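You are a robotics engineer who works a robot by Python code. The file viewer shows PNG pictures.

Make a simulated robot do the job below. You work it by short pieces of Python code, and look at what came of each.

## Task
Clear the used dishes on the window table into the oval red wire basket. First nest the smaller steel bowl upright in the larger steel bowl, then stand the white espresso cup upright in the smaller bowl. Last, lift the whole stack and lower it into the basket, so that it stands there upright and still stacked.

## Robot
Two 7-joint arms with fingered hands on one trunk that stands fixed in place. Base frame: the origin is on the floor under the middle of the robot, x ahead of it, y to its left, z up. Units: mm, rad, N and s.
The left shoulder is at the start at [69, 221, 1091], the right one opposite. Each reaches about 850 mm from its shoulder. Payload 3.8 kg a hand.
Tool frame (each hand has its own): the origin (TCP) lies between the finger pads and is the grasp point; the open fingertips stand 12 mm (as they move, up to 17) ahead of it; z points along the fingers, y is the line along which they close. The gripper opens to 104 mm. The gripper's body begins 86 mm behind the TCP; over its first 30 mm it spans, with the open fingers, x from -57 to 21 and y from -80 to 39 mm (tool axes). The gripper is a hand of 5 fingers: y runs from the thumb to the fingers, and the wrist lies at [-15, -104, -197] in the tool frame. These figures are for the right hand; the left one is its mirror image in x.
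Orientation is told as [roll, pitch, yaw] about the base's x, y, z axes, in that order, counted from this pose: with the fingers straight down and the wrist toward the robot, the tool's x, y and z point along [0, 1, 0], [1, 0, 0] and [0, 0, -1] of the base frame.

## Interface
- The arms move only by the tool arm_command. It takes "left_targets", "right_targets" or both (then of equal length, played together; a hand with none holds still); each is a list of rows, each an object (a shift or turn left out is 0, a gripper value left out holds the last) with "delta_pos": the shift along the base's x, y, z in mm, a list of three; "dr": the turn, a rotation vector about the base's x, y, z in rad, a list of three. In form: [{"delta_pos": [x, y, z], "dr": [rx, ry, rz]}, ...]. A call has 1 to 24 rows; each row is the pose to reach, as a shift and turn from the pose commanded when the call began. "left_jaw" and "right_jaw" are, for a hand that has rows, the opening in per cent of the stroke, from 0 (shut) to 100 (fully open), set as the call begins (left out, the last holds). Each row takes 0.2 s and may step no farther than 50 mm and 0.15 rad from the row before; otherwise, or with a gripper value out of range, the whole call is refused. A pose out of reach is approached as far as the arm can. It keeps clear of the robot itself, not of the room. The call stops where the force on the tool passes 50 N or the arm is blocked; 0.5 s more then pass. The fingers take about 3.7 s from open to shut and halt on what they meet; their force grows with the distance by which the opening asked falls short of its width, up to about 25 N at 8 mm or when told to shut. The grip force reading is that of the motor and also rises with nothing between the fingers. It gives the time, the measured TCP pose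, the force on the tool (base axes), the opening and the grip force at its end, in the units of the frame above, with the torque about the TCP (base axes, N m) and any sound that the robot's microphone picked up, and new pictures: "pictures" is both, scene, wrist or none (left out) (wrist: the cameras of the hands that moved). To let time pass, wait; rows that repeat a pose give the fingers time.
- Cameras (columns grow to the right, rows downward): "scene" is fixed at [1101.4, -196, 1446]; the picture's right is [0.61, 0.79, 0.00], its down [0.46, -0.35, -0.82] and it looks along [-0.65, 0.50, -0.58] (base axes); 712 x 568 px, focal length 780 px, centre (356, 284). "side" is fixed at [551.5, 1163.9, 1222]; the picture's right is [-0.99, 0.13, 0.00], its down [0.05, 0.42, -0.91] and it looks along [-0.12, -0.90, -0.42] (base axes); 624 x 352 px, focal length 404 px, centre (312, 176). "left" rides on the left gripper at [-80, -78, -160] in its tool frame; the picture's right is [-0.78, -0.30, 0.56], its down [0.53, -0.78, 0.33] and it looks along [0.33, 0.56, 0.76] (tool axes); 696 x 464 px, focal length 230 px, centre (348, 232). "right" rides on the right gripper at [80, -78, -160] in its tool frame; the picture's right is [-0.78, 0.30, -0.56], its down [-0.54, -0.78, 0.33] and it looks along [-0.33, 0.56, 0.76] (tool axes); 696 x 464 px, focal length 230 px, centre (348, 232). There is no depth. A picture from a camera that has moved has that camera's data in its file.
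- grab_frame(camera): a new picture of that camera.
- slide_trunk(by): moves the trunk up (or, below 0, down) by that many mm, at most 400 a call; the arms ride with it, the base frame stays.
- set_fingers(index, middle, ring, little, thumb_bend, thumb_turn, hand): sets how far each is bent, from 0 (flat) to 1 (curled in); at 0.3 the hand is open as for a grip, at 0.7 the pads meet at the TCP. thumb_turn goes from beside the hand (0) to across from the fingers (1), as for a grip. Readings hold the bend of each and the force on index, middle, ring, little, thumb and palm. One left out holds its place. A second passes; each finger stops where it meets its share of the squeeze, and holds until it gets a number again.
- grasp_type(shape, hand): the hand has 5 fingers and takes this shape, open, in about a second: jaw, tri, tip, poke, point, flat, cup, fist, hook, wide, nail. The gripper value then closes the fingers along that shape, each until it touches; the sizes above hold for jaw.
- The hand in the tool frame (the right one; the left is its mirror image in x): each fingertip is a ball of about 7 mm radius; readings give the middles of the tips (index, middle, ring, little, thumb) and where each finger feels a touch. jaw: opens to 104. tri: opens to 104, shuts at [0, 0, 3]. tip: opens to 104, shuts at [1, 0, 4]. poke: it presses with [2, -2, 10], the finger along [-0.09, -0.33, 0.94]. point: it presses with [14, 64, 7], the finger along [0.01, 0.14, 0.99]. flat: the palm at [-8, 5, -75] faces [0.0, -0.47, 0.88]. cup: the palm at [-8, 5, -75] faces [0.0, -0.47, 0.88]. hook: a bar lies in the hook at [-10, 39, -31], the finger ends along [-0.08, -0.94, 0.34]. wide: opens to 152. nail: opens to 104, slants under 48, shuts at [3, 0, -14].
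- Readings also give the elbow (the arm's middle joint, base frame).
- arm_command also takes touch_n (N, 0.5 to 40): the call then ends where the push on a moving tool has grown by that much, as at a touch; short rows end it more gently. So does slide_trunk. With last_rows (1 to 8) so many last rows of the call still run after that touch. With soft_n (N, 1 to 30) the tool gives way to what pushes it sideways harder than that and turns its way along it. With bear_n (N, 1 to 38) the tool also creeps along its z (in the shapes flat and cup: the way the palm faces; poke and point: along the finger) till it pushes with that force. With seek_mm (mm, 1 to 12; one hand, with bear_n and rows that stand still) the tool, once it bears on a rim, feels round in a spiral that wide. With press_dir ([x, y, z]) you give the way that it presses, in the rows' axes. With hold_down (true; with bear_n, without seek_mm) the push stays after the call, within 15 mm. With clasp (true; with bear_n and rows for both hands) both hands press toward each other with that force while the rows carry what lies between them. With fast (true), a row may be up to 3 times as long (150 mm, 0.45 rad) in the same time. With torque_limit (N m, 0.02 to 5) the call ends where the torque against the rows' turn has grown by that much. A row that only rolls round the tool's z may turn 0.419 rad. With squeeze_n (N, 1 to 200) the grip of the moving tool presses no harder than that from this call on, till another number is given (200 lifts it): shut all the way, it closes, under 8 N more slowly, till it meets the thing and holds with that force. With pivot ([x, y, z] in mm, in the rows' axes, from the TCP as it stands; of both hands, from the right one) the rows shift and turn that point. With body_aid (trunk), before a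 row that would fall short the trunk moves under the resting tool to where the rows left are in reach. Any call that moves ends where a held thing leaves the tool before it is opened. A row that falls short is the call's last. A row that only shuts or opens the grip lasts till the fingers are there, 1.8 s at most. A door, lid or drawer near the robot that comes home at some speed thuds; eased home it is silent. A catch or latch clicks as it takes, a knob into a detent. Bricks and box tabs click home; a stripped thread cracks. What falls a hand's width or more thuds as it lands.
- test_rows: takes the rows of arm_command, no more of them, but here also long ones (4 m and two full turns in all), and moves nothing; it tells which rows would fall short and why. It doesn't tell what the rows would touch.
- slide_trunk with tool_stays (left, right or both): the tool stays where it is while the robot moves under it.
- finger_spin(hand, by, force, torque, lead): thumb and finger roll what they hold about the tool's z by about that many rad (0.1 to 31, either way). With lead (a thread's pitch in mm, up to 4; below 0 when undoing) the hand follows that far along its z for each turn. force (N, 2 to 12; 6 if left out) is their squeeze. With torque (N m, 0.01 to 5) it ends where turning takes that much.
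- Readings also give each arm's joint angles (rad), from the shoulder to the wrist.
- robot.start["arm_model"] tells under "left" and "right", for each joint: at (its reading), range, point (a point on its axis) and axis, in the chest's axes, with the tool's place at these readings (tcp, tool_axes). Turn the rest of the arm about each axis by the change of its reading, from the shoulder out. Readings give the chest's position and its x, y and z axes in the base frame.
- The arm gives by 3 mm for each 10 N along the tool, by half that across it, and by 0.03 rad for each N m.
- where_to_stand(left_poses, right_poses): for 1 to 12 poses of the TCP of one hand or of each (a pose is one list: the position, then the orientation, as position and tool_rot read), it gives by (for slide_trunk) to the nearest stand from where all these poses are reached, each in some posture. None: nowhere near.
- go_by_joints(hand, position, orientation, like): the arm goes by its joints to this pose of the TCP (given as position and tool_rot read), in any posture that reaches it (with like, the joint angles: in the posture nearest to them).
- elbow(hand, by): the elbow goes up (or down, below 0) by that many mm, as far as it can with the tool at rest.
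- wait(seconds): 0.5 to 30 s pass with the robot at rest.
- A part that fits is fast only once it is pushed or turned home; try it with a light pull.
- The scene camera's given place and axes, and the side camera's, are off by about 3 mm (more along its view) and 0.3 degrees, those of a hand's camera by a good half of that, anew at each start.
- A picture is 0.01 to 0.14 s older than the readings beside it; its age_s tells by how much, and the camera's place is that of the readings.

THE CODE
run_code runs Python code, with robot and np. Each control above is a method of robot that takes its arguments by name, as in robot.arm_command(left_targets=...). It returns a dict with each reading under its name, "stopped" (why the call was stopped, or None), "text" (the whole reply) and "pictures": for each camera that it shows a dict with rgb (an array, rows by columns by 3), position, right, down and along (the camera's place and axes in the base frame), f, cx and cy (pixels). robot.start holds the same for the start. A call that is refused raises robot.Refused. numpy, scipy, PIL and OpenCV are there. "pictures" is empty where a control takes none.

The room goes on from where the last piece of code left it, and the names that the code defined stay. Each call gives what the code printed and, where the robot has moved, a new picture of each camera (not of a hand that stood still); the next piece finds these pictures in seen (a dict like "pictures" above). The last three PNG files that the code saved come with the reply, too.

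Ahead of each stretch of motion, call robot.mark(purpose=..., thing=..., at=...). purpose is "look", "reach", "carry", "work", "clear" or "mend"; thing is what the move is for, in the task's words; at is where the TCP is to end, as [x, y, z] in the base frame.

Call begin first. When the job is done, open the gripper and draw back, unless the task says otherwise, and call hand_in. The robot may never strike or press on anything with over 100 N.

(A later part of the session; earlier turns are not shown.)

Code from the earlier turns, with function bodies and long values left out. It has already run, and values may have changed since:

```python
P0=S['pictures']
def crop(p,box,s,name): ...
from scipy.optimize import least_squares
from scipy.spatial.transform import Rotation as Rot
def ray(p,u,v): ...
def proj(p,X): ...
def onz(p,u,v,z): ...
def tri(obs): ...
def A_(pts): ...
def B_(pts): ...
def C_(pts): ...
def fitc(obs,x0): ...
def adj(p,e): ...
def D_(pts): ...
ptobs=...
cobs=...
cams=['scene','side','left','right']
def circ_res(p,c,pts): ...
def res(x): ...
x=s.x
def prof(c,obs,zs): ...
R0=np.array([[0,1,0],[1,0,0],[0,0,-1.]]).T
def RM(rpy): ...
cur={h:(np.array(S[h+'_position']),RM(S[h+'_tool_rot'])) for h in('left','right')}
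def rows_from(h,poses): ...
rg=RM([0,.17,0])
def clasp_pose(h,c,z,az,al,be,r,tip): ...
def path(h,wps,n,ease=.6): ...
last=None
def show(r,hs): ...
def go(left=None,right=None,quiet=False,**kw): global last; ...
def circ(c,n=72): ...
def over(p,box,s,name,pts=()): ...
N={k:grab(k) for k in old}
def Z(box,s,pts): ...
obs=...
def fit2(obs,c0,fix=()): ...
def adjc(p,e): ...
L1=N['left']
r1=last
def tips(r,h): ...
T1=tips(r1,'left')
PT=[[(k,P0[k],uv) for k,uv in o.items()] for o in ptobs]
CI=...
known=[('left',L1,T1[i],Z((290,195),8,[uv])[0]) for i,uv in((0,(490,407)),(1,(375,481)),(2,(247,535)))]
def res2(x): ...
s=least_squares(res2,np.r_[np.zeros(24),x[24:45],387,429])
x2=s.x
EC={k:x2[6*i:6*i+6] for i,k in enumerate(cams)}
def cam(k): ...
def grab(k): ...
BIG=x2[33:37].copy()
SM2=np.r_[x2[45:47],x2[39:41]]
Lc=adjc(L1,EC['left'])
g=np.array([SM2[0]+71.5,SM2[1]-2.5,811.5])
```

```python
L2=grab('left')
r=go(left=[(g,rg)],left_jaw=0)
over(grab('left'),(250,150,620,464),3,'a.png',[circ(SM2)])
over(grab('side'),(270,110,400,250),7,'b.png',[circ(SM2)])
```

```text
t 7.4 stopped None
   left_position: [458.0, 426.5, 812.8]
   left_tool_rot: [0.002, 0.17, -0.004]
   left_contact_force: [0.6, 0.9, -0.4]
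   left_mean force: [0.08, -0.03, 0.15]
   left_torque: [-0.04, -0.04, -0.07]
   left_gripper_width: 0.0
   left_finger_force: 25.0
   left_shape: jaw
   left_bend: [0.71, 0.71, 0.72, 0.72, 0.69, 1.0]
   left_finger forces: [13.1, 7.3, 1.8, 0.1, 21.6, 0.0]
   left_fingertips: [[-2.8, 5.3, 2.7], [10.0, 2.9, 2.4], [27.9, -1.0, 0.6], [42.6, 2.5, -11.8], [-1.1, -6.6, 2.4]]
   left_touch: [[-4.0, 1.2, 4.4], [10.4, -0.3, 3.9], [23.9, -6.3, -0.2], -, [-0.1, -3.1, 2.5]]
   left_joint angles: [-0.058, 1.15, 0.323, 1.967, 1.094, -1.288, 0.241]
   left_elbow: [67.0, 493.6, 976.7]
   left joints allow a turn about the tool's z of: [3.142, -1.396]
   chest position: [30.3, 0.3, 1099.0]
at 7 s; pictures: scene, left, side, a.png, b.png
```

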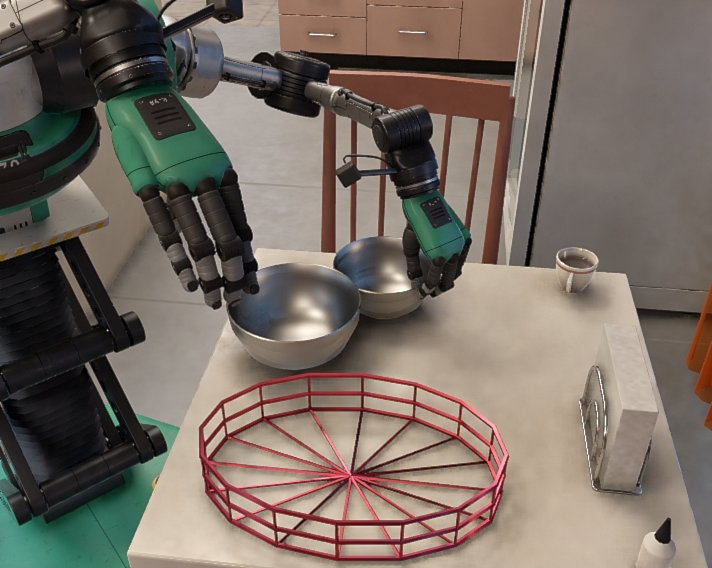

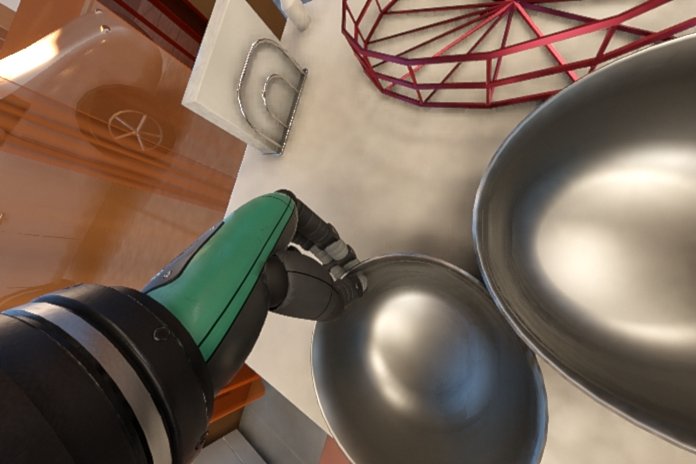

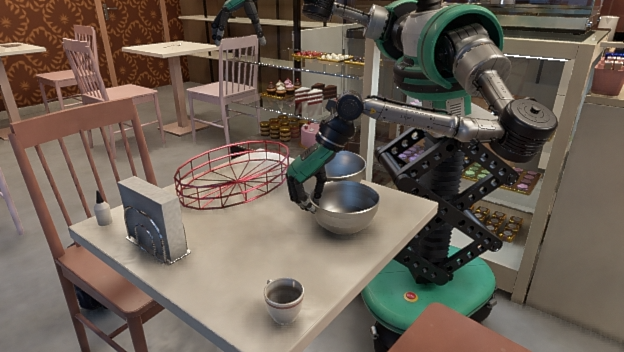

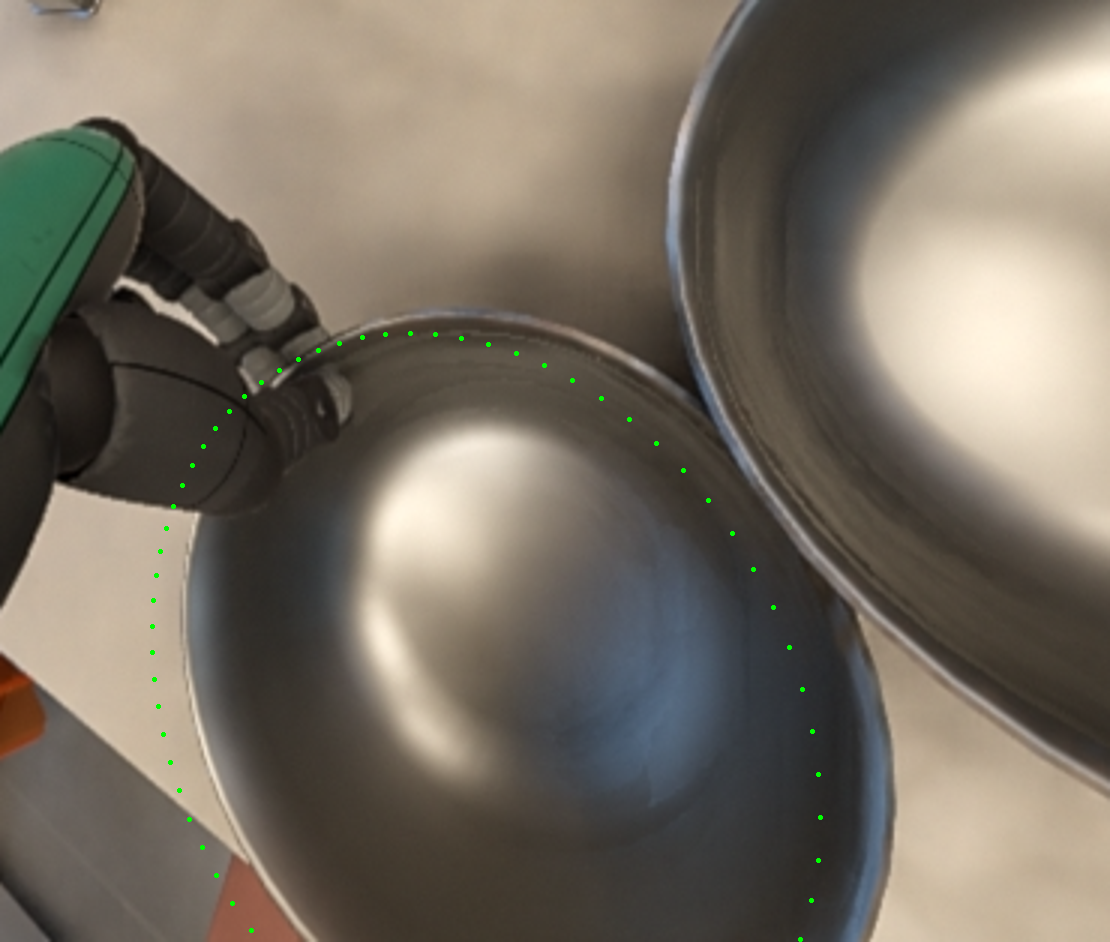

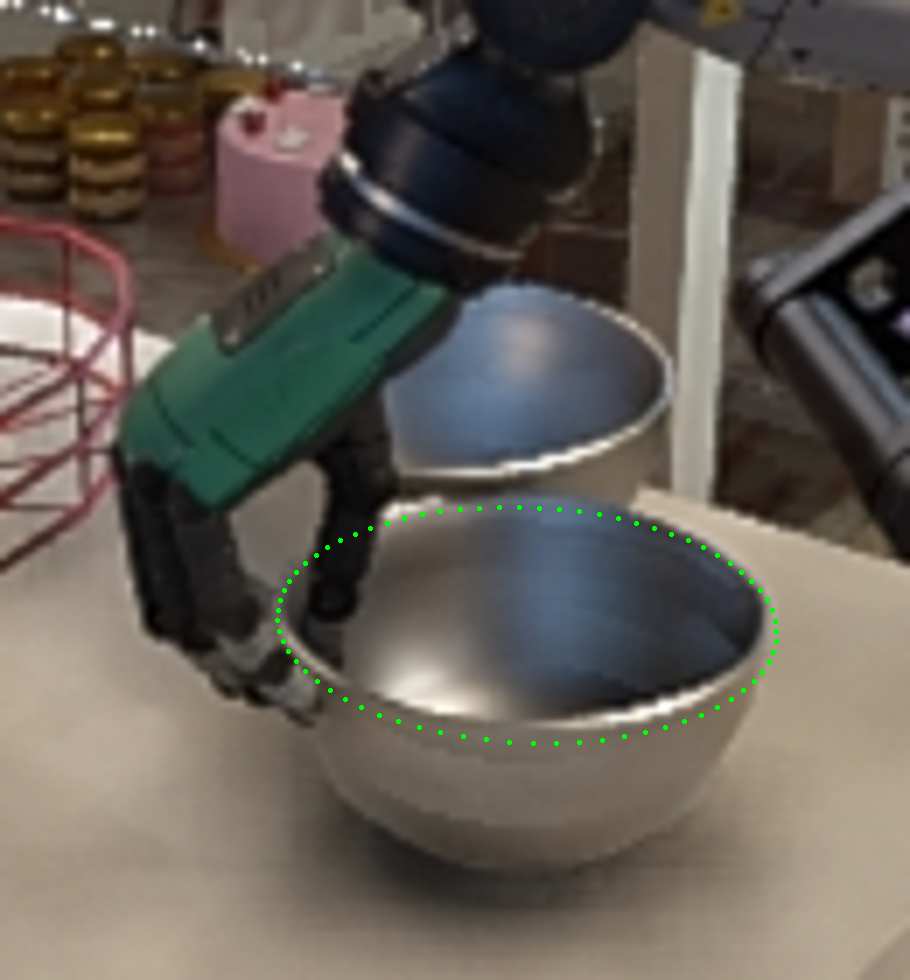

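```python
robot.mark(purpose='carry',thing='smaller steel bowl',at=[BIG[0]+66,BIG[1]+8,825])
r=go(left=path('left',[(g+[0,10,15],rg),(g+[0,12,70],rg),(g+[0,0,120],rg)],10))
Lc=grab('left');Sd=grab('side');Sc=grab('scene')
over(Lc,(250,150,620,464),3,'a.png')
over(Sd,(270,90,410,230),7,'b.png')
over(Sc,(320,150,500,330),6,'c.png')
```

```text
t 9.8 stopped None
   left_position: [458.3, 427.0, 933.1]
   left_tool_rot: [0.004, 0.168, -0.002]
   left_contact_force: [0.1, -0.2, -2.4]
   left_torque: [0.01, -0.11, 0.0]
   left_gripper_width: 0.0
   left_finger_force: 24.8
   left_shape: jaw
   left_bend: [0.7, 0.71, 0.73, 0.72, 0.69, 1.0]
   left_finger forces: [15.3, 7.8, 0.6, 0.0, 23.6, 0.0]
   left_fingertips: [[-3.1, 4.4, 4.0], [12.2, 2.0, 2.6], [27.1, -4.4, -1.3], [41.6, 2.0, -11.9], [-1.2, -7.9, 1.8]]
   left_touch: [[-5.2, 0.3, 4.7], [9.4, -1.6, 5.6], [23.3, -7.8, 0.2], -, [0.0, -4.1, 1.0]]
   left_joint angles: [0.079, 1.325, 0.438, 1.974, 1.312, -1.485, 0.286]
   left_elbow: [88.3, 509.2, 1029.7]
   left joints allow a turn about the tool's z of: [2.793, -2.967]
   chest position: [29.9, -0.1, 1099.7]
at 10 s; pictures: scene, left, side, a.png, b.png, c.png
```

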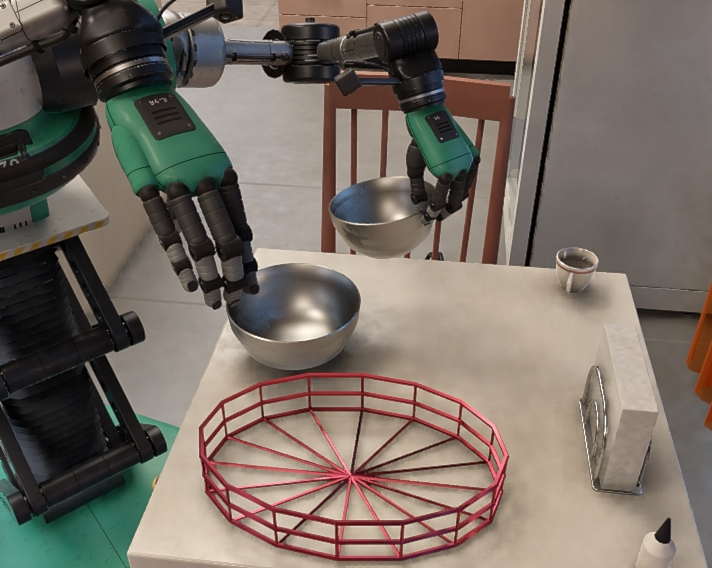

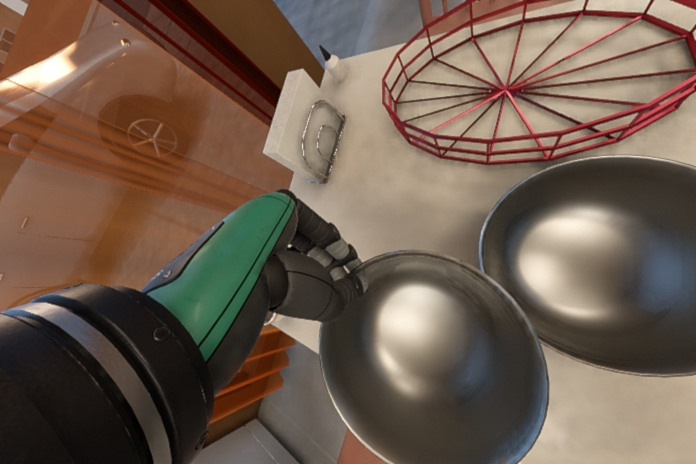

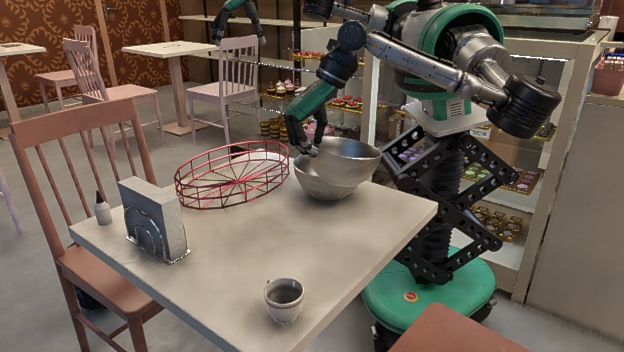

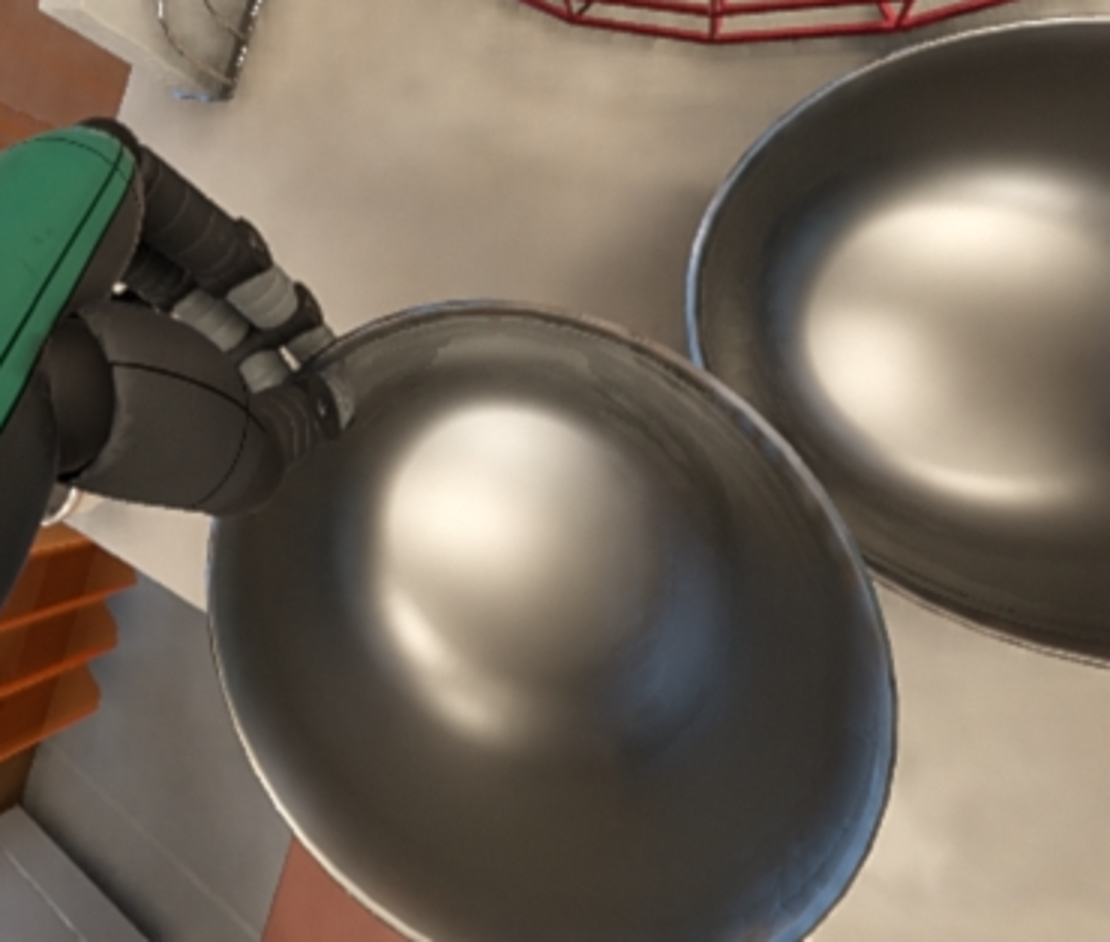

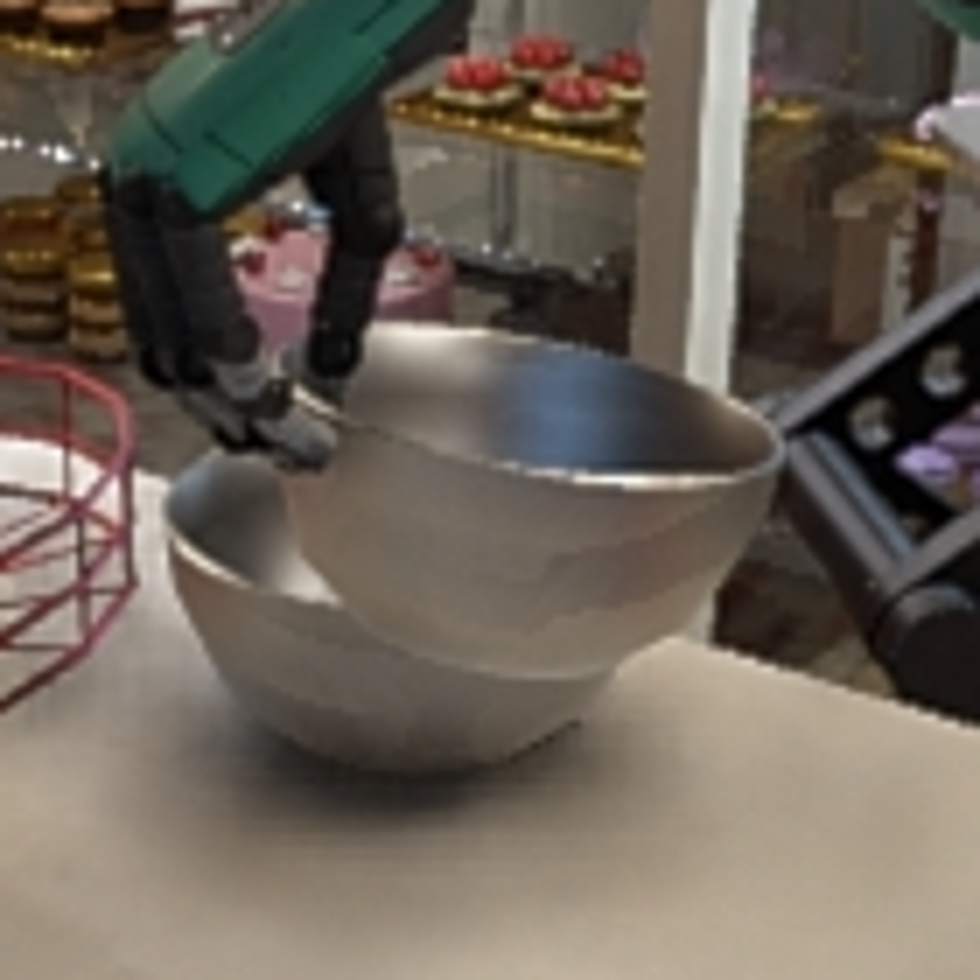

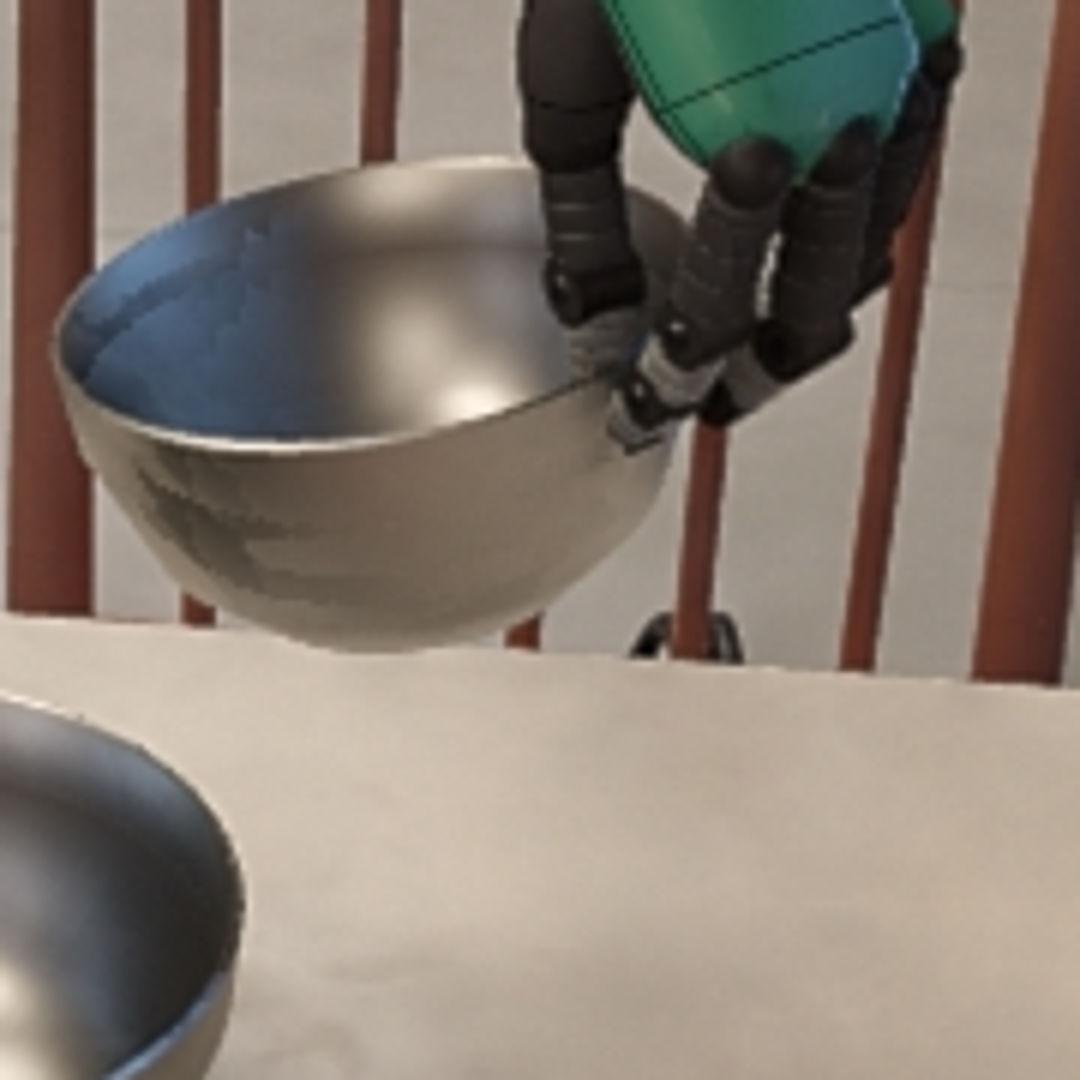

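```python
def tcirc(q,R_,n=720):
    th=np.linspace(0,2*np.pi,n,endpoint=False)
    return Rot.from_rotvec([q[3],q[4],0]).apply(np.stack([R_*np.cos(th),R_*np.sin(th),0*th],1))+q[:3]
def fit_t(obs,q0,R_):
    def f(q):
        Rm=Rot.from_rotvec([q[3],q[4],0]).as_matrix().T;r=[]
        for p,pts in obs:
            pp=dict(p);pp['position']=Rm@(np.array(p['position'])-q[:3])
            for k in('right','down','along'): pp[k]=Rm@np.array(p[k])
            r+=circ_res(pp,np.array([0,0,0,R_]),pts)
        return np.array(r)
    s=least_squares(f,q0);return s.x,np.round(s.fun,1)
q,e_=fit_t([(Lc,Z((250,150),3,[(370,322),(480,299),(620,327),(740,398),(850,535),(898,720),(870,855),(812,932),(385,925),(292,835),(235,730),(207,590)])),
(Sd,Z((270,90),7,[(400,322),(560,342),(700,383),(786,448),(660,490),(480,470),(350,424)])),
(Sc,Z((320,150),6,[(53,340),(150,230),(300,176),(470,154),(660,200),(560,398),(400,444),(250,452),(110,415)]))],[387,417,930,0,-.15],74.)
print(q,np.degrees(q[3:]),e_)
print(fit2([(Lc,Z((250,150),3,[(685,300),(715,195),(800,103),(920,42),(1080,16),(900,592),(1000,640),(1100,667)])),(Sc,Z((320,150),6,[(10,693),(150,757),(246,900)])),(Sd,Z((270,90),7,[(163,510),(240,590)]))],BIG,(2,3)))
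```

```text
[386.72 410.23 930.1    0.08  -0.14] [ 4.53 -7.88] [ 0.1  0.2 -0.   0.6  0.7  0.6  0.6 -0.4  0.2  1.1  0.5  0.3  0.7 -0.2 -0.8  0.5  1.8  1.5  0.1 -0.9 -0.6 -0.4  0.4  0.6  0.1  0.4  0.4 -0.4]
(array([391.45, 257.22, 831.25,  89.12]), array([ 0.2, -0.3, -0.5,  0. , -0.7, -1.1,  0.1,  0.2,  0.2, -0.4,  0.8,  0.4,  1.1]))
at 10 s; pictures: none, as the robot has not moved
```

```python
BIG[:2]=[391.8,258]
rm=RM(last['left_tool_rot']);pm=np.array(last['left_position'])
off=rm.inv().apply(q[:3]-pm);qr=rm.inv()*Rot.from_rotvec([q[3],q[4],0])
rp=RM([-.015,.14,0])
pl=np.array([BIG[0]-7.5,BIG[1]-3,830.7])-rp.apply(off);print(pl,np.degrees((rp*qr).as_rotvec()))
robot.mark(purpose='carry',thing='smaller steel bowl',at=pl.tolist())
r=go(left=path('left',[([pl[0],pl[1]+35,928],rp),([pl[0],pl[1]+2,895],rp),(pl+[1,0,11],rp)],17))
rm=RM(r['left_tool_rot']);qn=np.r_[np.array(r['left_position'])+rm.apply(off),(rm*qr).as_rotvec()[:2]];print(qn)
Lc=grab('left');Sd=grab('side');Sc=grab('scene')
over(Lc,(250,150,620,464),3,'a.png',[tcirc(qn,74,48),circ(BIG,48)])
over(Sd,(260,110,390,215),8,'b.png')
over(Sc,(215,200,415,380),6,'c.png')
```

```text
[455.69 272.2  835.38] [ 3.47 -9.47  0.42]
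t 13.8 stopped None
   left_position: [457.8, 271.7, 847.6]
   left_tool_rot: [-0.018, 0.141, 0.001]
   left_contact_force: [0.1, 0.2, -0.7]
   left_torque: [0.02, -0.11, -0.02]
   left_gripper_width: 0.0
   left_finger_force: 24.4
   left_shape: jaw
   left_bend: [0.7, 0.71, 0.73, 0.72, 0.69, 1.0]
   left_finger forces: [11.7, 7.2, 3.8, 0.1, 21.5, 0.0]
   left_fingertips: [[-9.3, 4.2, 3.7], [8.8, 2.8, 4.0], [26.6, -1.3, -1.4], [41.6, 2.0, -11.9], [0.7, -9.0, 2.8]]
   left_touch: [[-9.3, -0.6, 5.3], [7.4, -0.5, 5.5], [23.3, -6.7, -0.5], -, [1.0, -4.8, 1.5]]
   left_joint angles: [-0.283, 1.943, 0.288, 2.255, 1.227, -0.867, 1.056]
   left_elbow: [148.1, 487.1, 1178.0]
   left joints allow a turn about the tool's z of: [3.665, -2.269]
   chest position: [31.2, -0.0, 1097.8]
[386.43 254.39 843.04   0.06  -0.16]
at 14 s; pictures: scene, left, side, a.png, b.png, c.png
```

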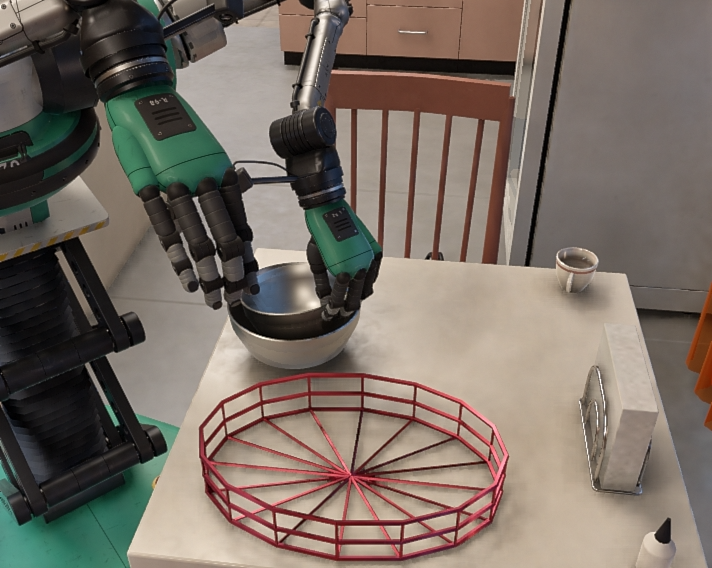

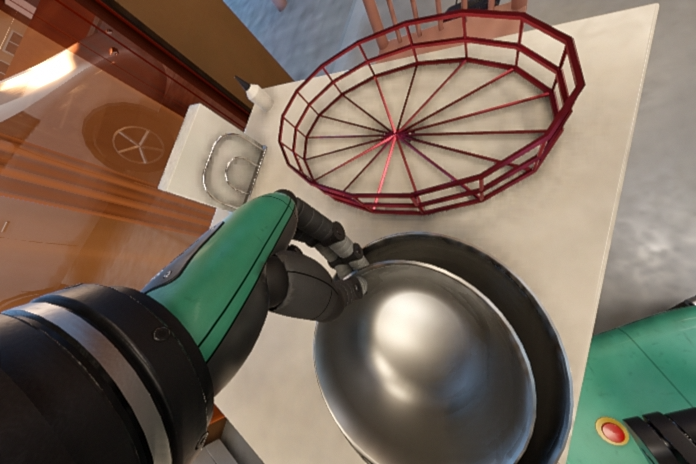

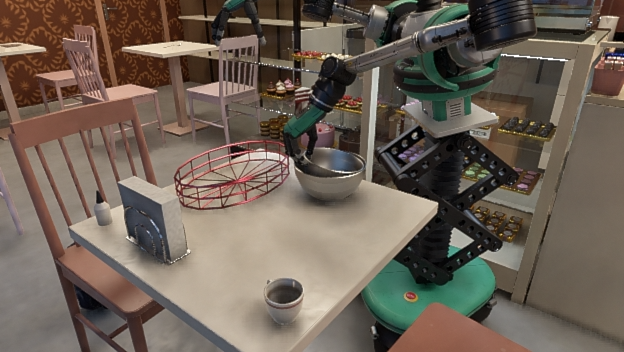

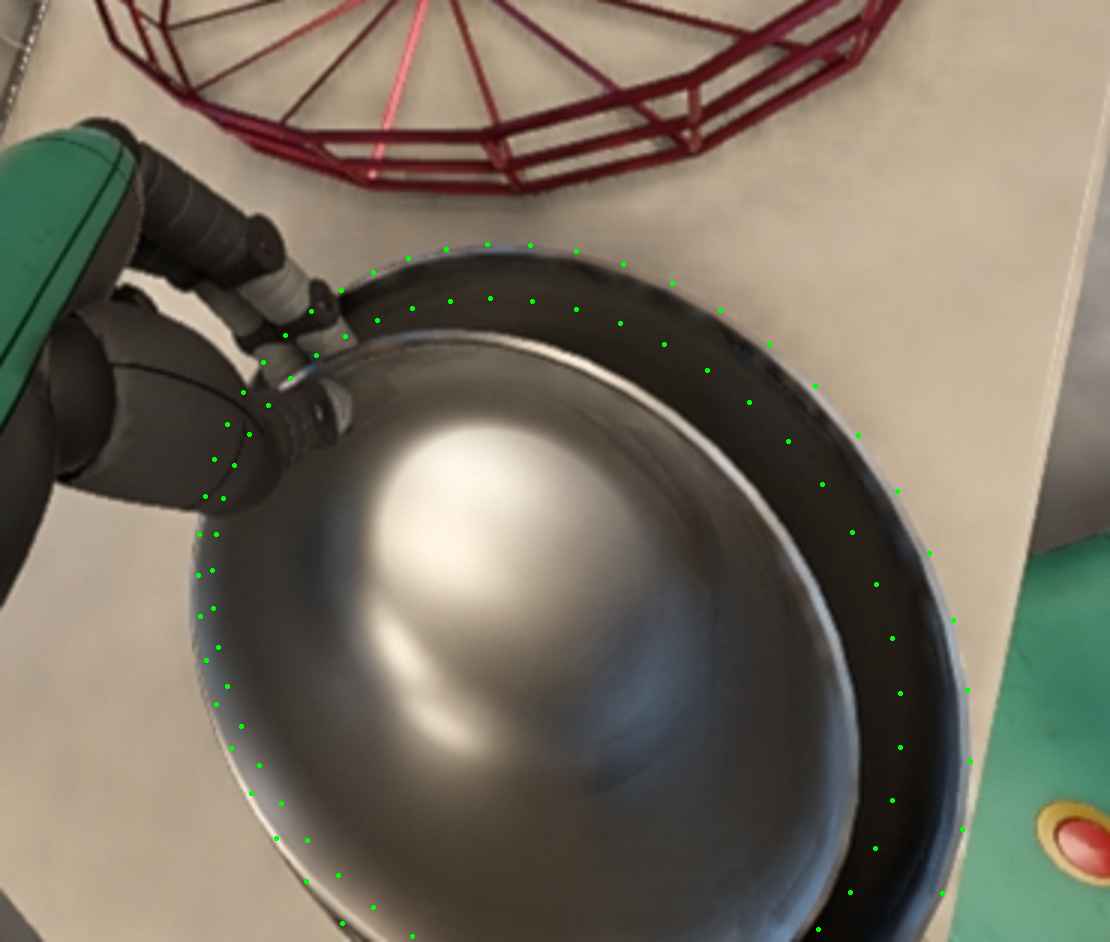

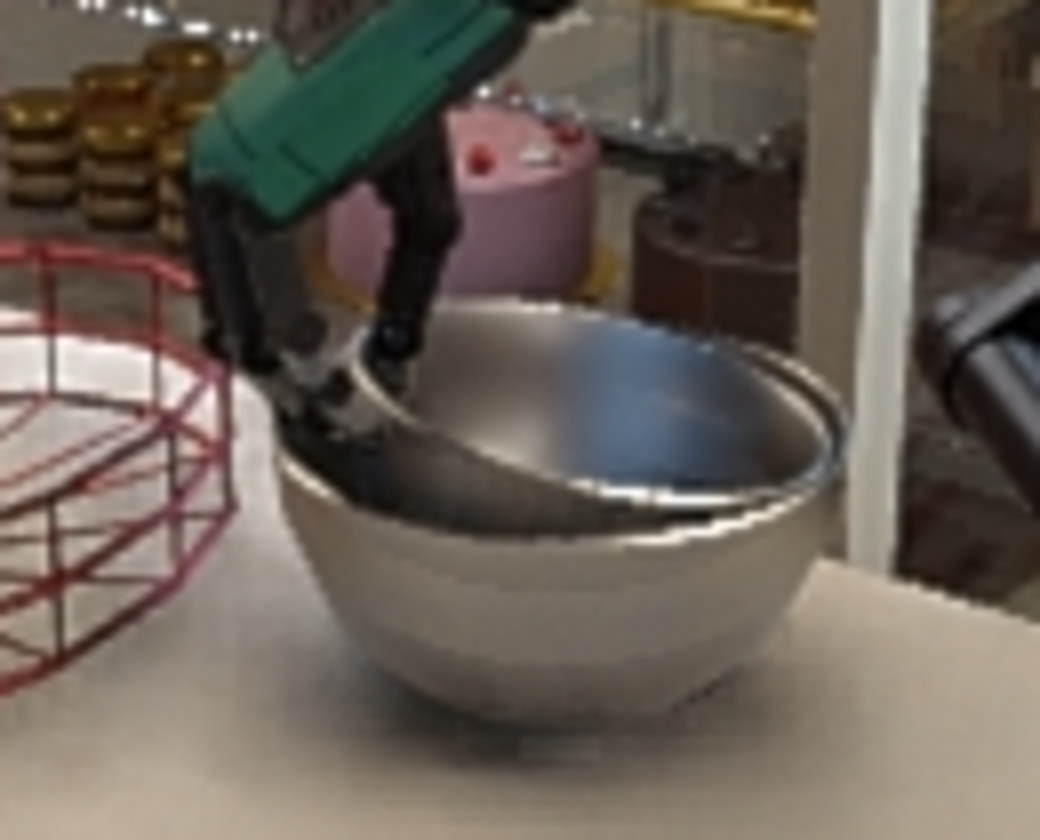

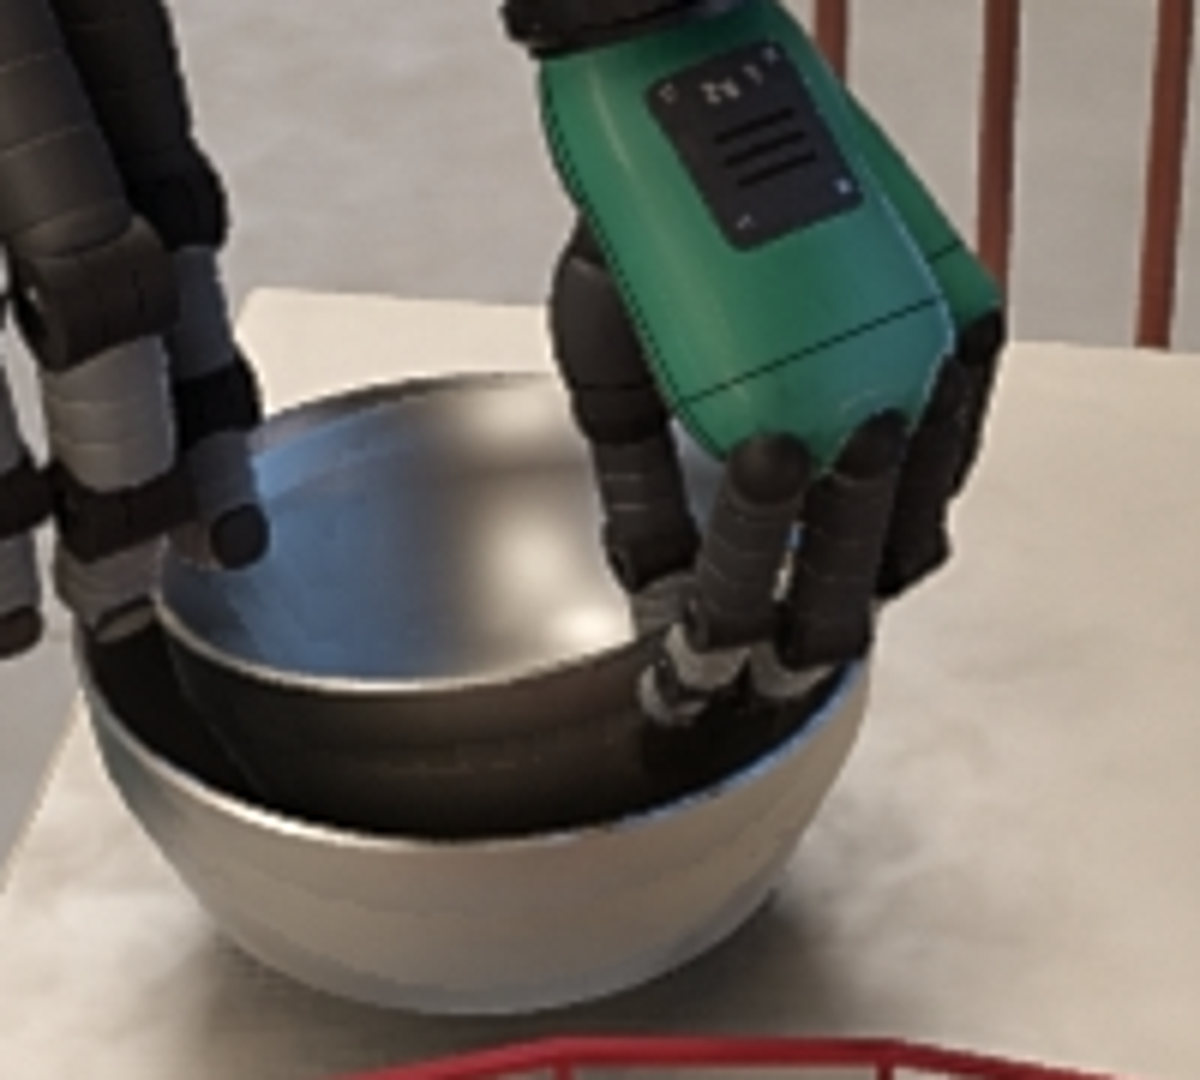

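```python
q,e_=fit_t([(Lc,Z((250,150),3,[(330,352),(450,330),(570,350),(700,432),(800,552),(858,750),(840,880),(810,932),(360,928),(270,820),(212,700),(191,580)])),
(Sd,Z((260,110),8,[(480,298),(620,315),(350,370),(420,437),(540,480),(680,505)])),
(Sc,Z((215,200),6,[(152,590),(230,665),(370,692),(500,684),(620,650)]))],qn,74.)
print(q,np.degrees(q[3:]),e_)
print(fit2([(Lc,Z((250,150),3,[(380,268),(510,245),(650,277),(800,375),(920,540),(969,740),(945,900)])),(Sc,Z((215,200),6,[(120,735),(250,815),(450,853),(650,820),(800,745)])),(Sd,Z((260,110),8,[(850,430),(600,547),(400,527),(272,430)]))],BIG,(3,)))
print(tips(last,'left'))
```

```text
[384.15 265.08 843.69  -0.02  -0.16] [-1.42 -9.31] [ 0.9 -0.6  0.6 -0.2 -0.1 -0.7  0.8  0.6  0.2 -1.  -0.2  1.7 -0.5 -0.7  0.   0.4  0.2  1.  -0.5  0.8  0.7  0.2 -1.1]
(array([391.45, 258.5 , 831.77,  89.12]), array([ 0.7,  0.4, -0.1, -0.2, -0.2, -0.4,  1.1, -0.5, -0.4,  0.6,  0.2,  0.8, -0.2,  0.7,  0.8, -0.2]))
[[461.47 262.34 843.51]
 [459.98 280.43 843.09]
 [456.62 298.32 848.69]
 [461.31 313.51 858.36]
 [448.49 272.34 846.08]]
at 14 s; pictures: none, as the robot has not moved
```

```python
p0=cur['left'][0].copy()
W=[(p0+[0,dy,dz],rp) for dy,dz in[(-2,-1.5),(-4.5,-4),(-6.5,-6.5),(-6.5,-9),(-6.5,-11),(-6.5,-12.5),(-6.5,-14),(-6.5,-15),(-6.5,-16),(-6.5,-17)]]
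r=go(left=W,touch_n=1.8)
Lc=grab('left');Sd=grab('side');Sc=grab('scene')
over(Lc,(250,150,620,464),3,'a.png',[circ(BIG,48)])
over(Sd,(260,110,390,215),8,'b.png')
over(Sc,(215,200,415,380),6,'c.png')
```

```text
t 16.1 stopped stopped in row 9 (left hand): the force on the tool changed by as much as was asked; the commanded pose now lies on the row's line, as far along as the tool got
   left_position: [458.2, 264.5, 834.7]
   left_tool_rot: [-0.018, 0.143, 0.001]
   left_contact_force: [-0.6, 0.9, -0.6]
   left_torque: [0.01, -0.09, 0.0]
   left_gripper_width: 0.0
   left_finger_force: 24.6
   left_shape: jaw
   left_bend: [0.71, 0.72, 0.73, 0.72, 0.68, 1.0]
   left_finger forces: [14.1, 9.2, 2.3, 0.0, 25.0, 0.0]
   left_fingertips: [[-10.7, 2.8, 3.4], [11.5, 1.1, 3.0], [27.2, -1.8, -2.3], [41.6, 2.0, -11.9], [-0.1, -9.9, 2.7]]
   left_touch: [[-10.5, -1.2, 3.7], [12.2, -3.0, 3.9], [23.1, -6.0, -1.5], -, [0.5, -5.5, 2.1]]
   left_joint angles: [-0.349, 1.977, 0.309, 2.255, 1.182, -0.836, 1.119]
   left_elbow: [162.5, 487.2, 1179.7]
   left joints allow a turn about the tool's z of: [3.665, -2.269]
   chest position: [31.2, -0.2, 1097.8]
   stopped in row 9 (left hand): the force on the tool changed by as much as was asked; the commanded pose now lies on the row's line, as far along as the tool got
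at 16 s; pictures: scene, left, side, a.png, b.png, c.png
```

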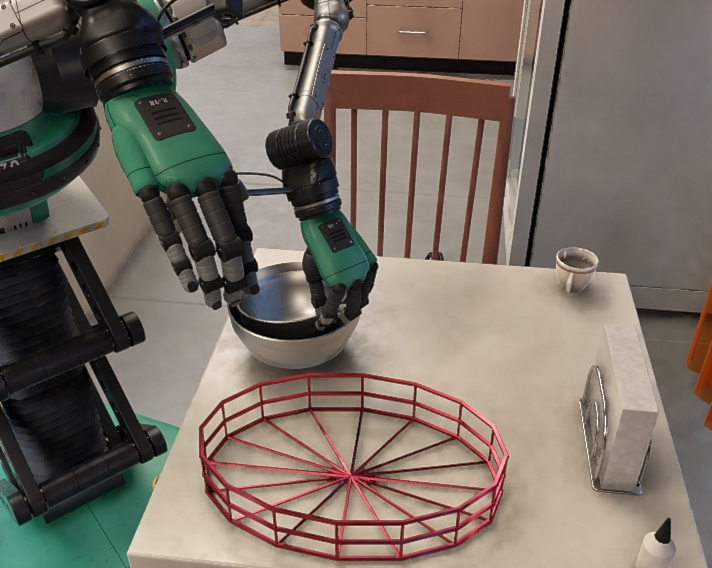

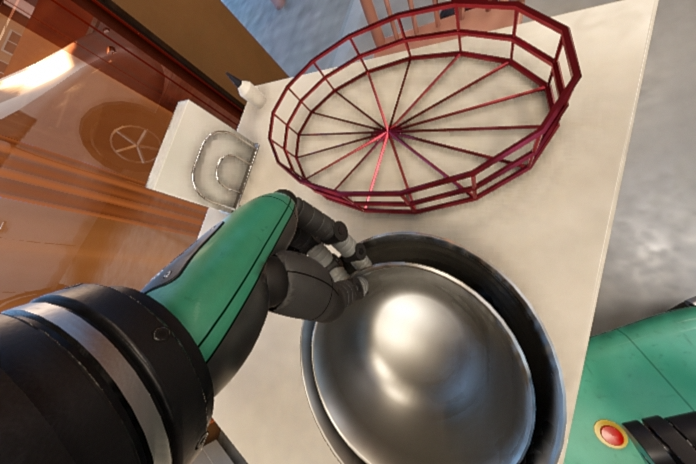

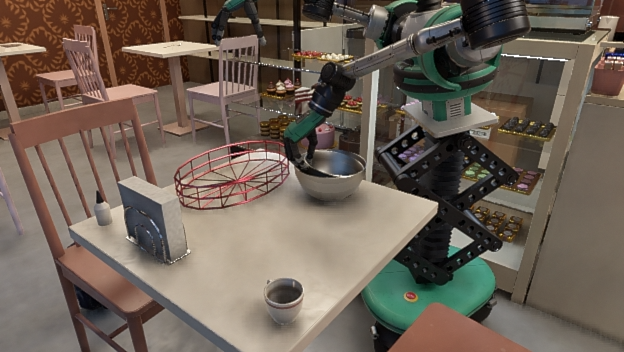

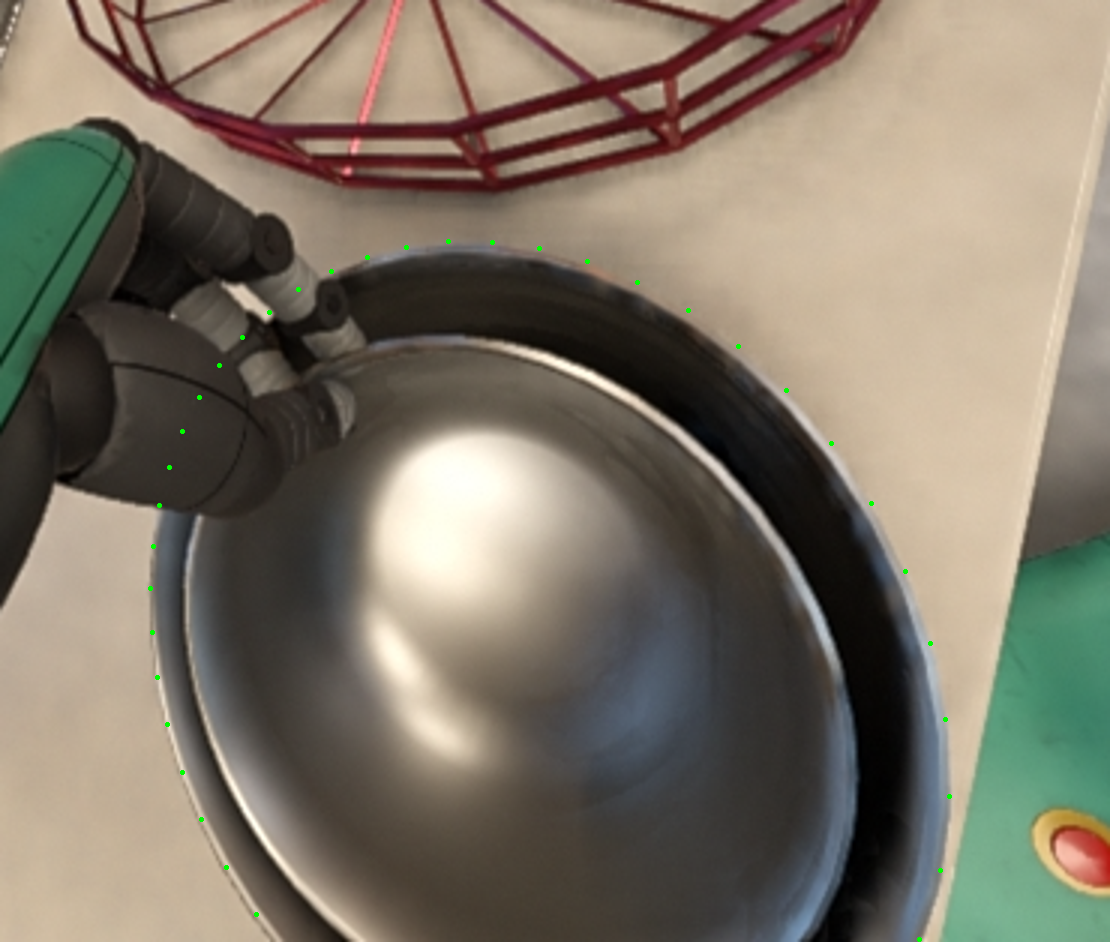

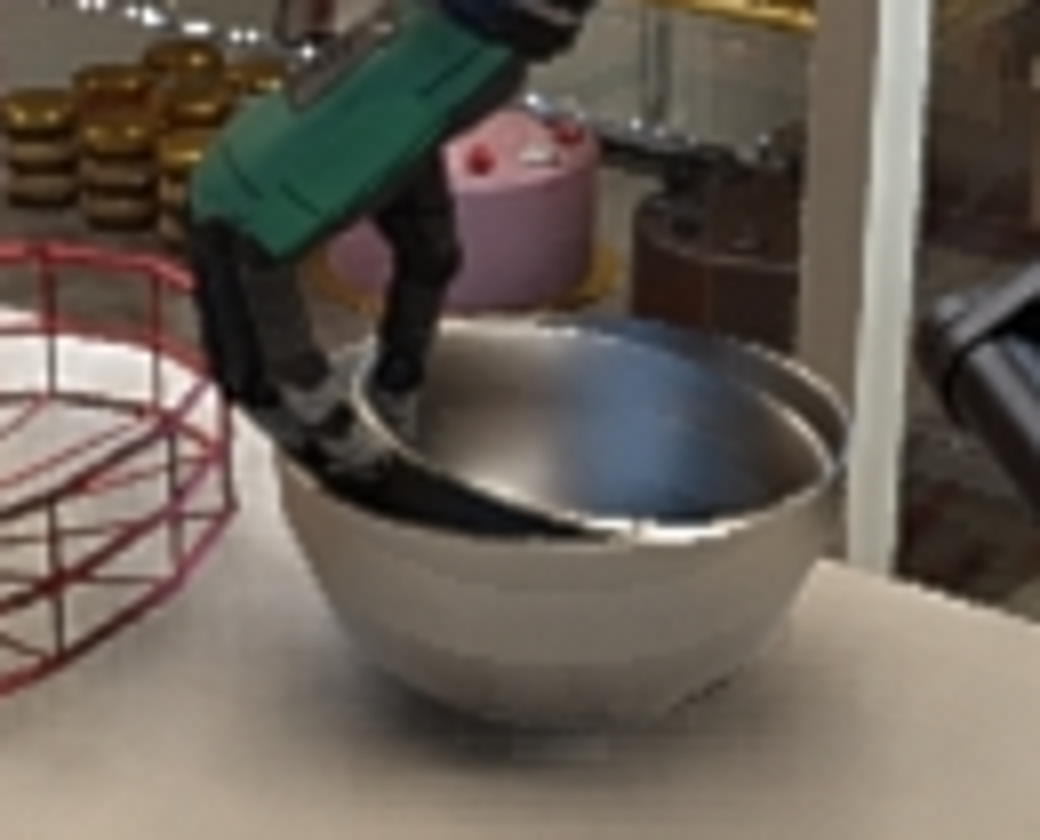

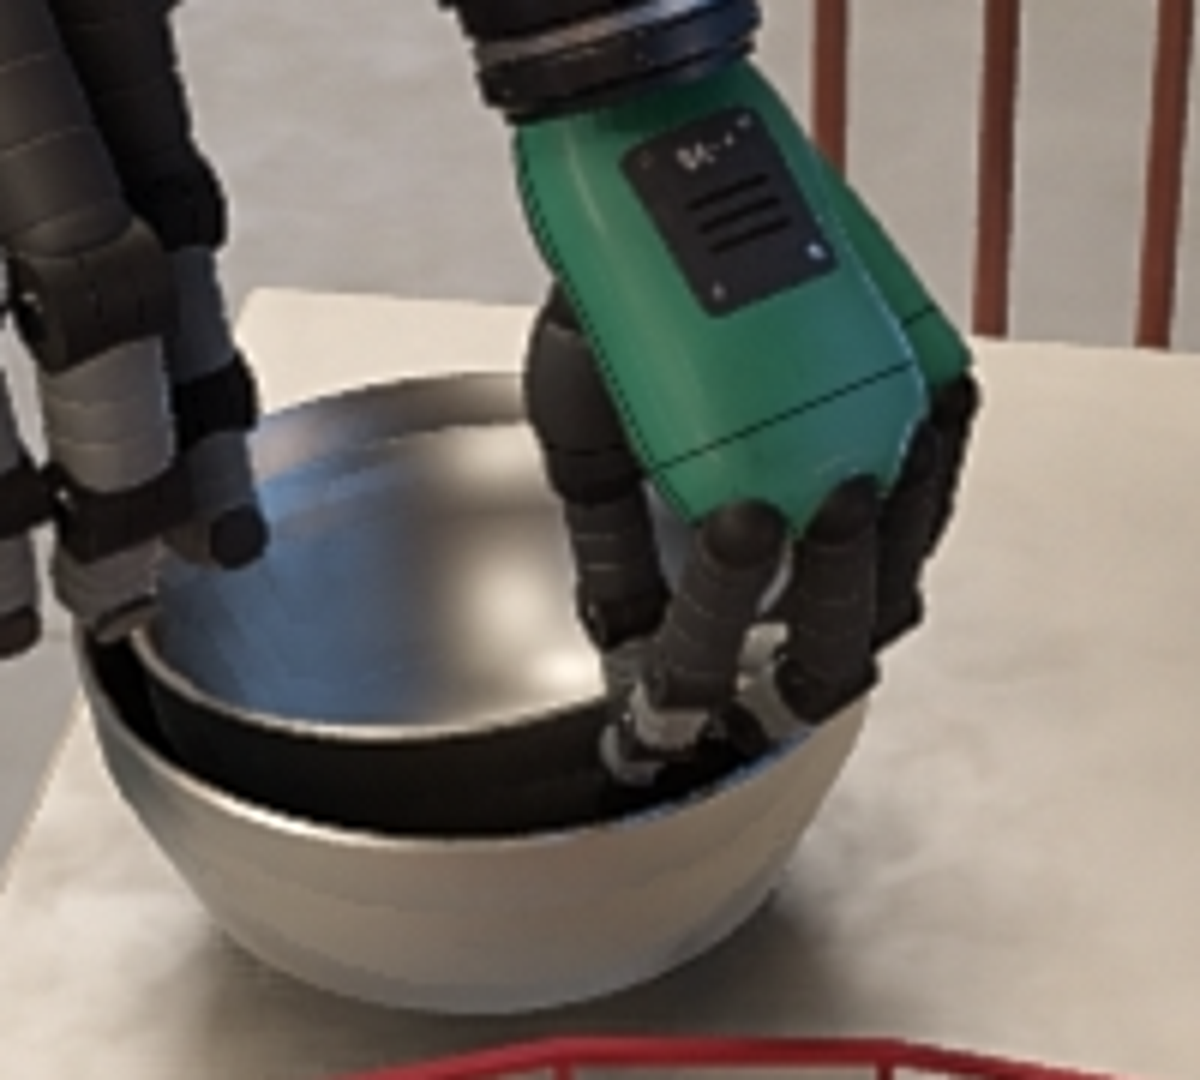

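```python
p0,r0=cur['left']
robot.mark(purpose='clear',thing='smaller steel bowl',at=(p0+[0,0,45]).tolist())
W=[(p0+[dx,0,dz],r0) for dx,dz in[(0,.2),(-.5,.6),(-1,2),(-1,4.5),(-.5,8),(0,13),(0,22),(0,35),(0,45)]]
r=go(left=W,left_jaw=14)
Lc=grab('left');Sd=grab('side');Sc=grab('scene')
over(Lc,(250,150,620,464),3,'a.png',[circ(BIG,48)])
over(Sd,(260,110,390,215),8,'b.png')
over(Sc,(215,200,415,380),6,'c.png')
```

```text
t 19.2 stopped None
   left_position: [457.2, 266.9, 879.9]
   left_tool_rot: [-0.019, 0.145, 0.001]
   left_contact_force: [0.2, -0.1, 0.1]
   left_torque: [-0.01, 0.0, -0.02]
   left_gripper_width: 12.2
   left_finger_force: 0.0
   left_shape: jaw
   left_bend: [0.64, 0.64, 0.65, 0.64, 0.65, 1.0]
   left_finger forces: [0.0, 0.0, 0.0, 0.0, 0.0, 0.0]
   left_fingertips: [[-6.4, 13.5, 3.8], [11.4, 15.6, 4.1], [26.9, 15.0, 0.1], [43.2, 17.0, -12.2], [0.4, -14.5, 3.0]]
   left_joint angles: [-0.206, 1.948, 0.316, 2.264, 1.333, -0.93, 1.009]
   left_elbow: [141.0, 487.2, 1185.2]
   left joints allow a turn about the tool's z of: [3.665, -2.269]
   chest position: [31.2, -0.1, 1097.8]
at 19 s; pictures: scene, left, side, a.png, b.png, c.png
```

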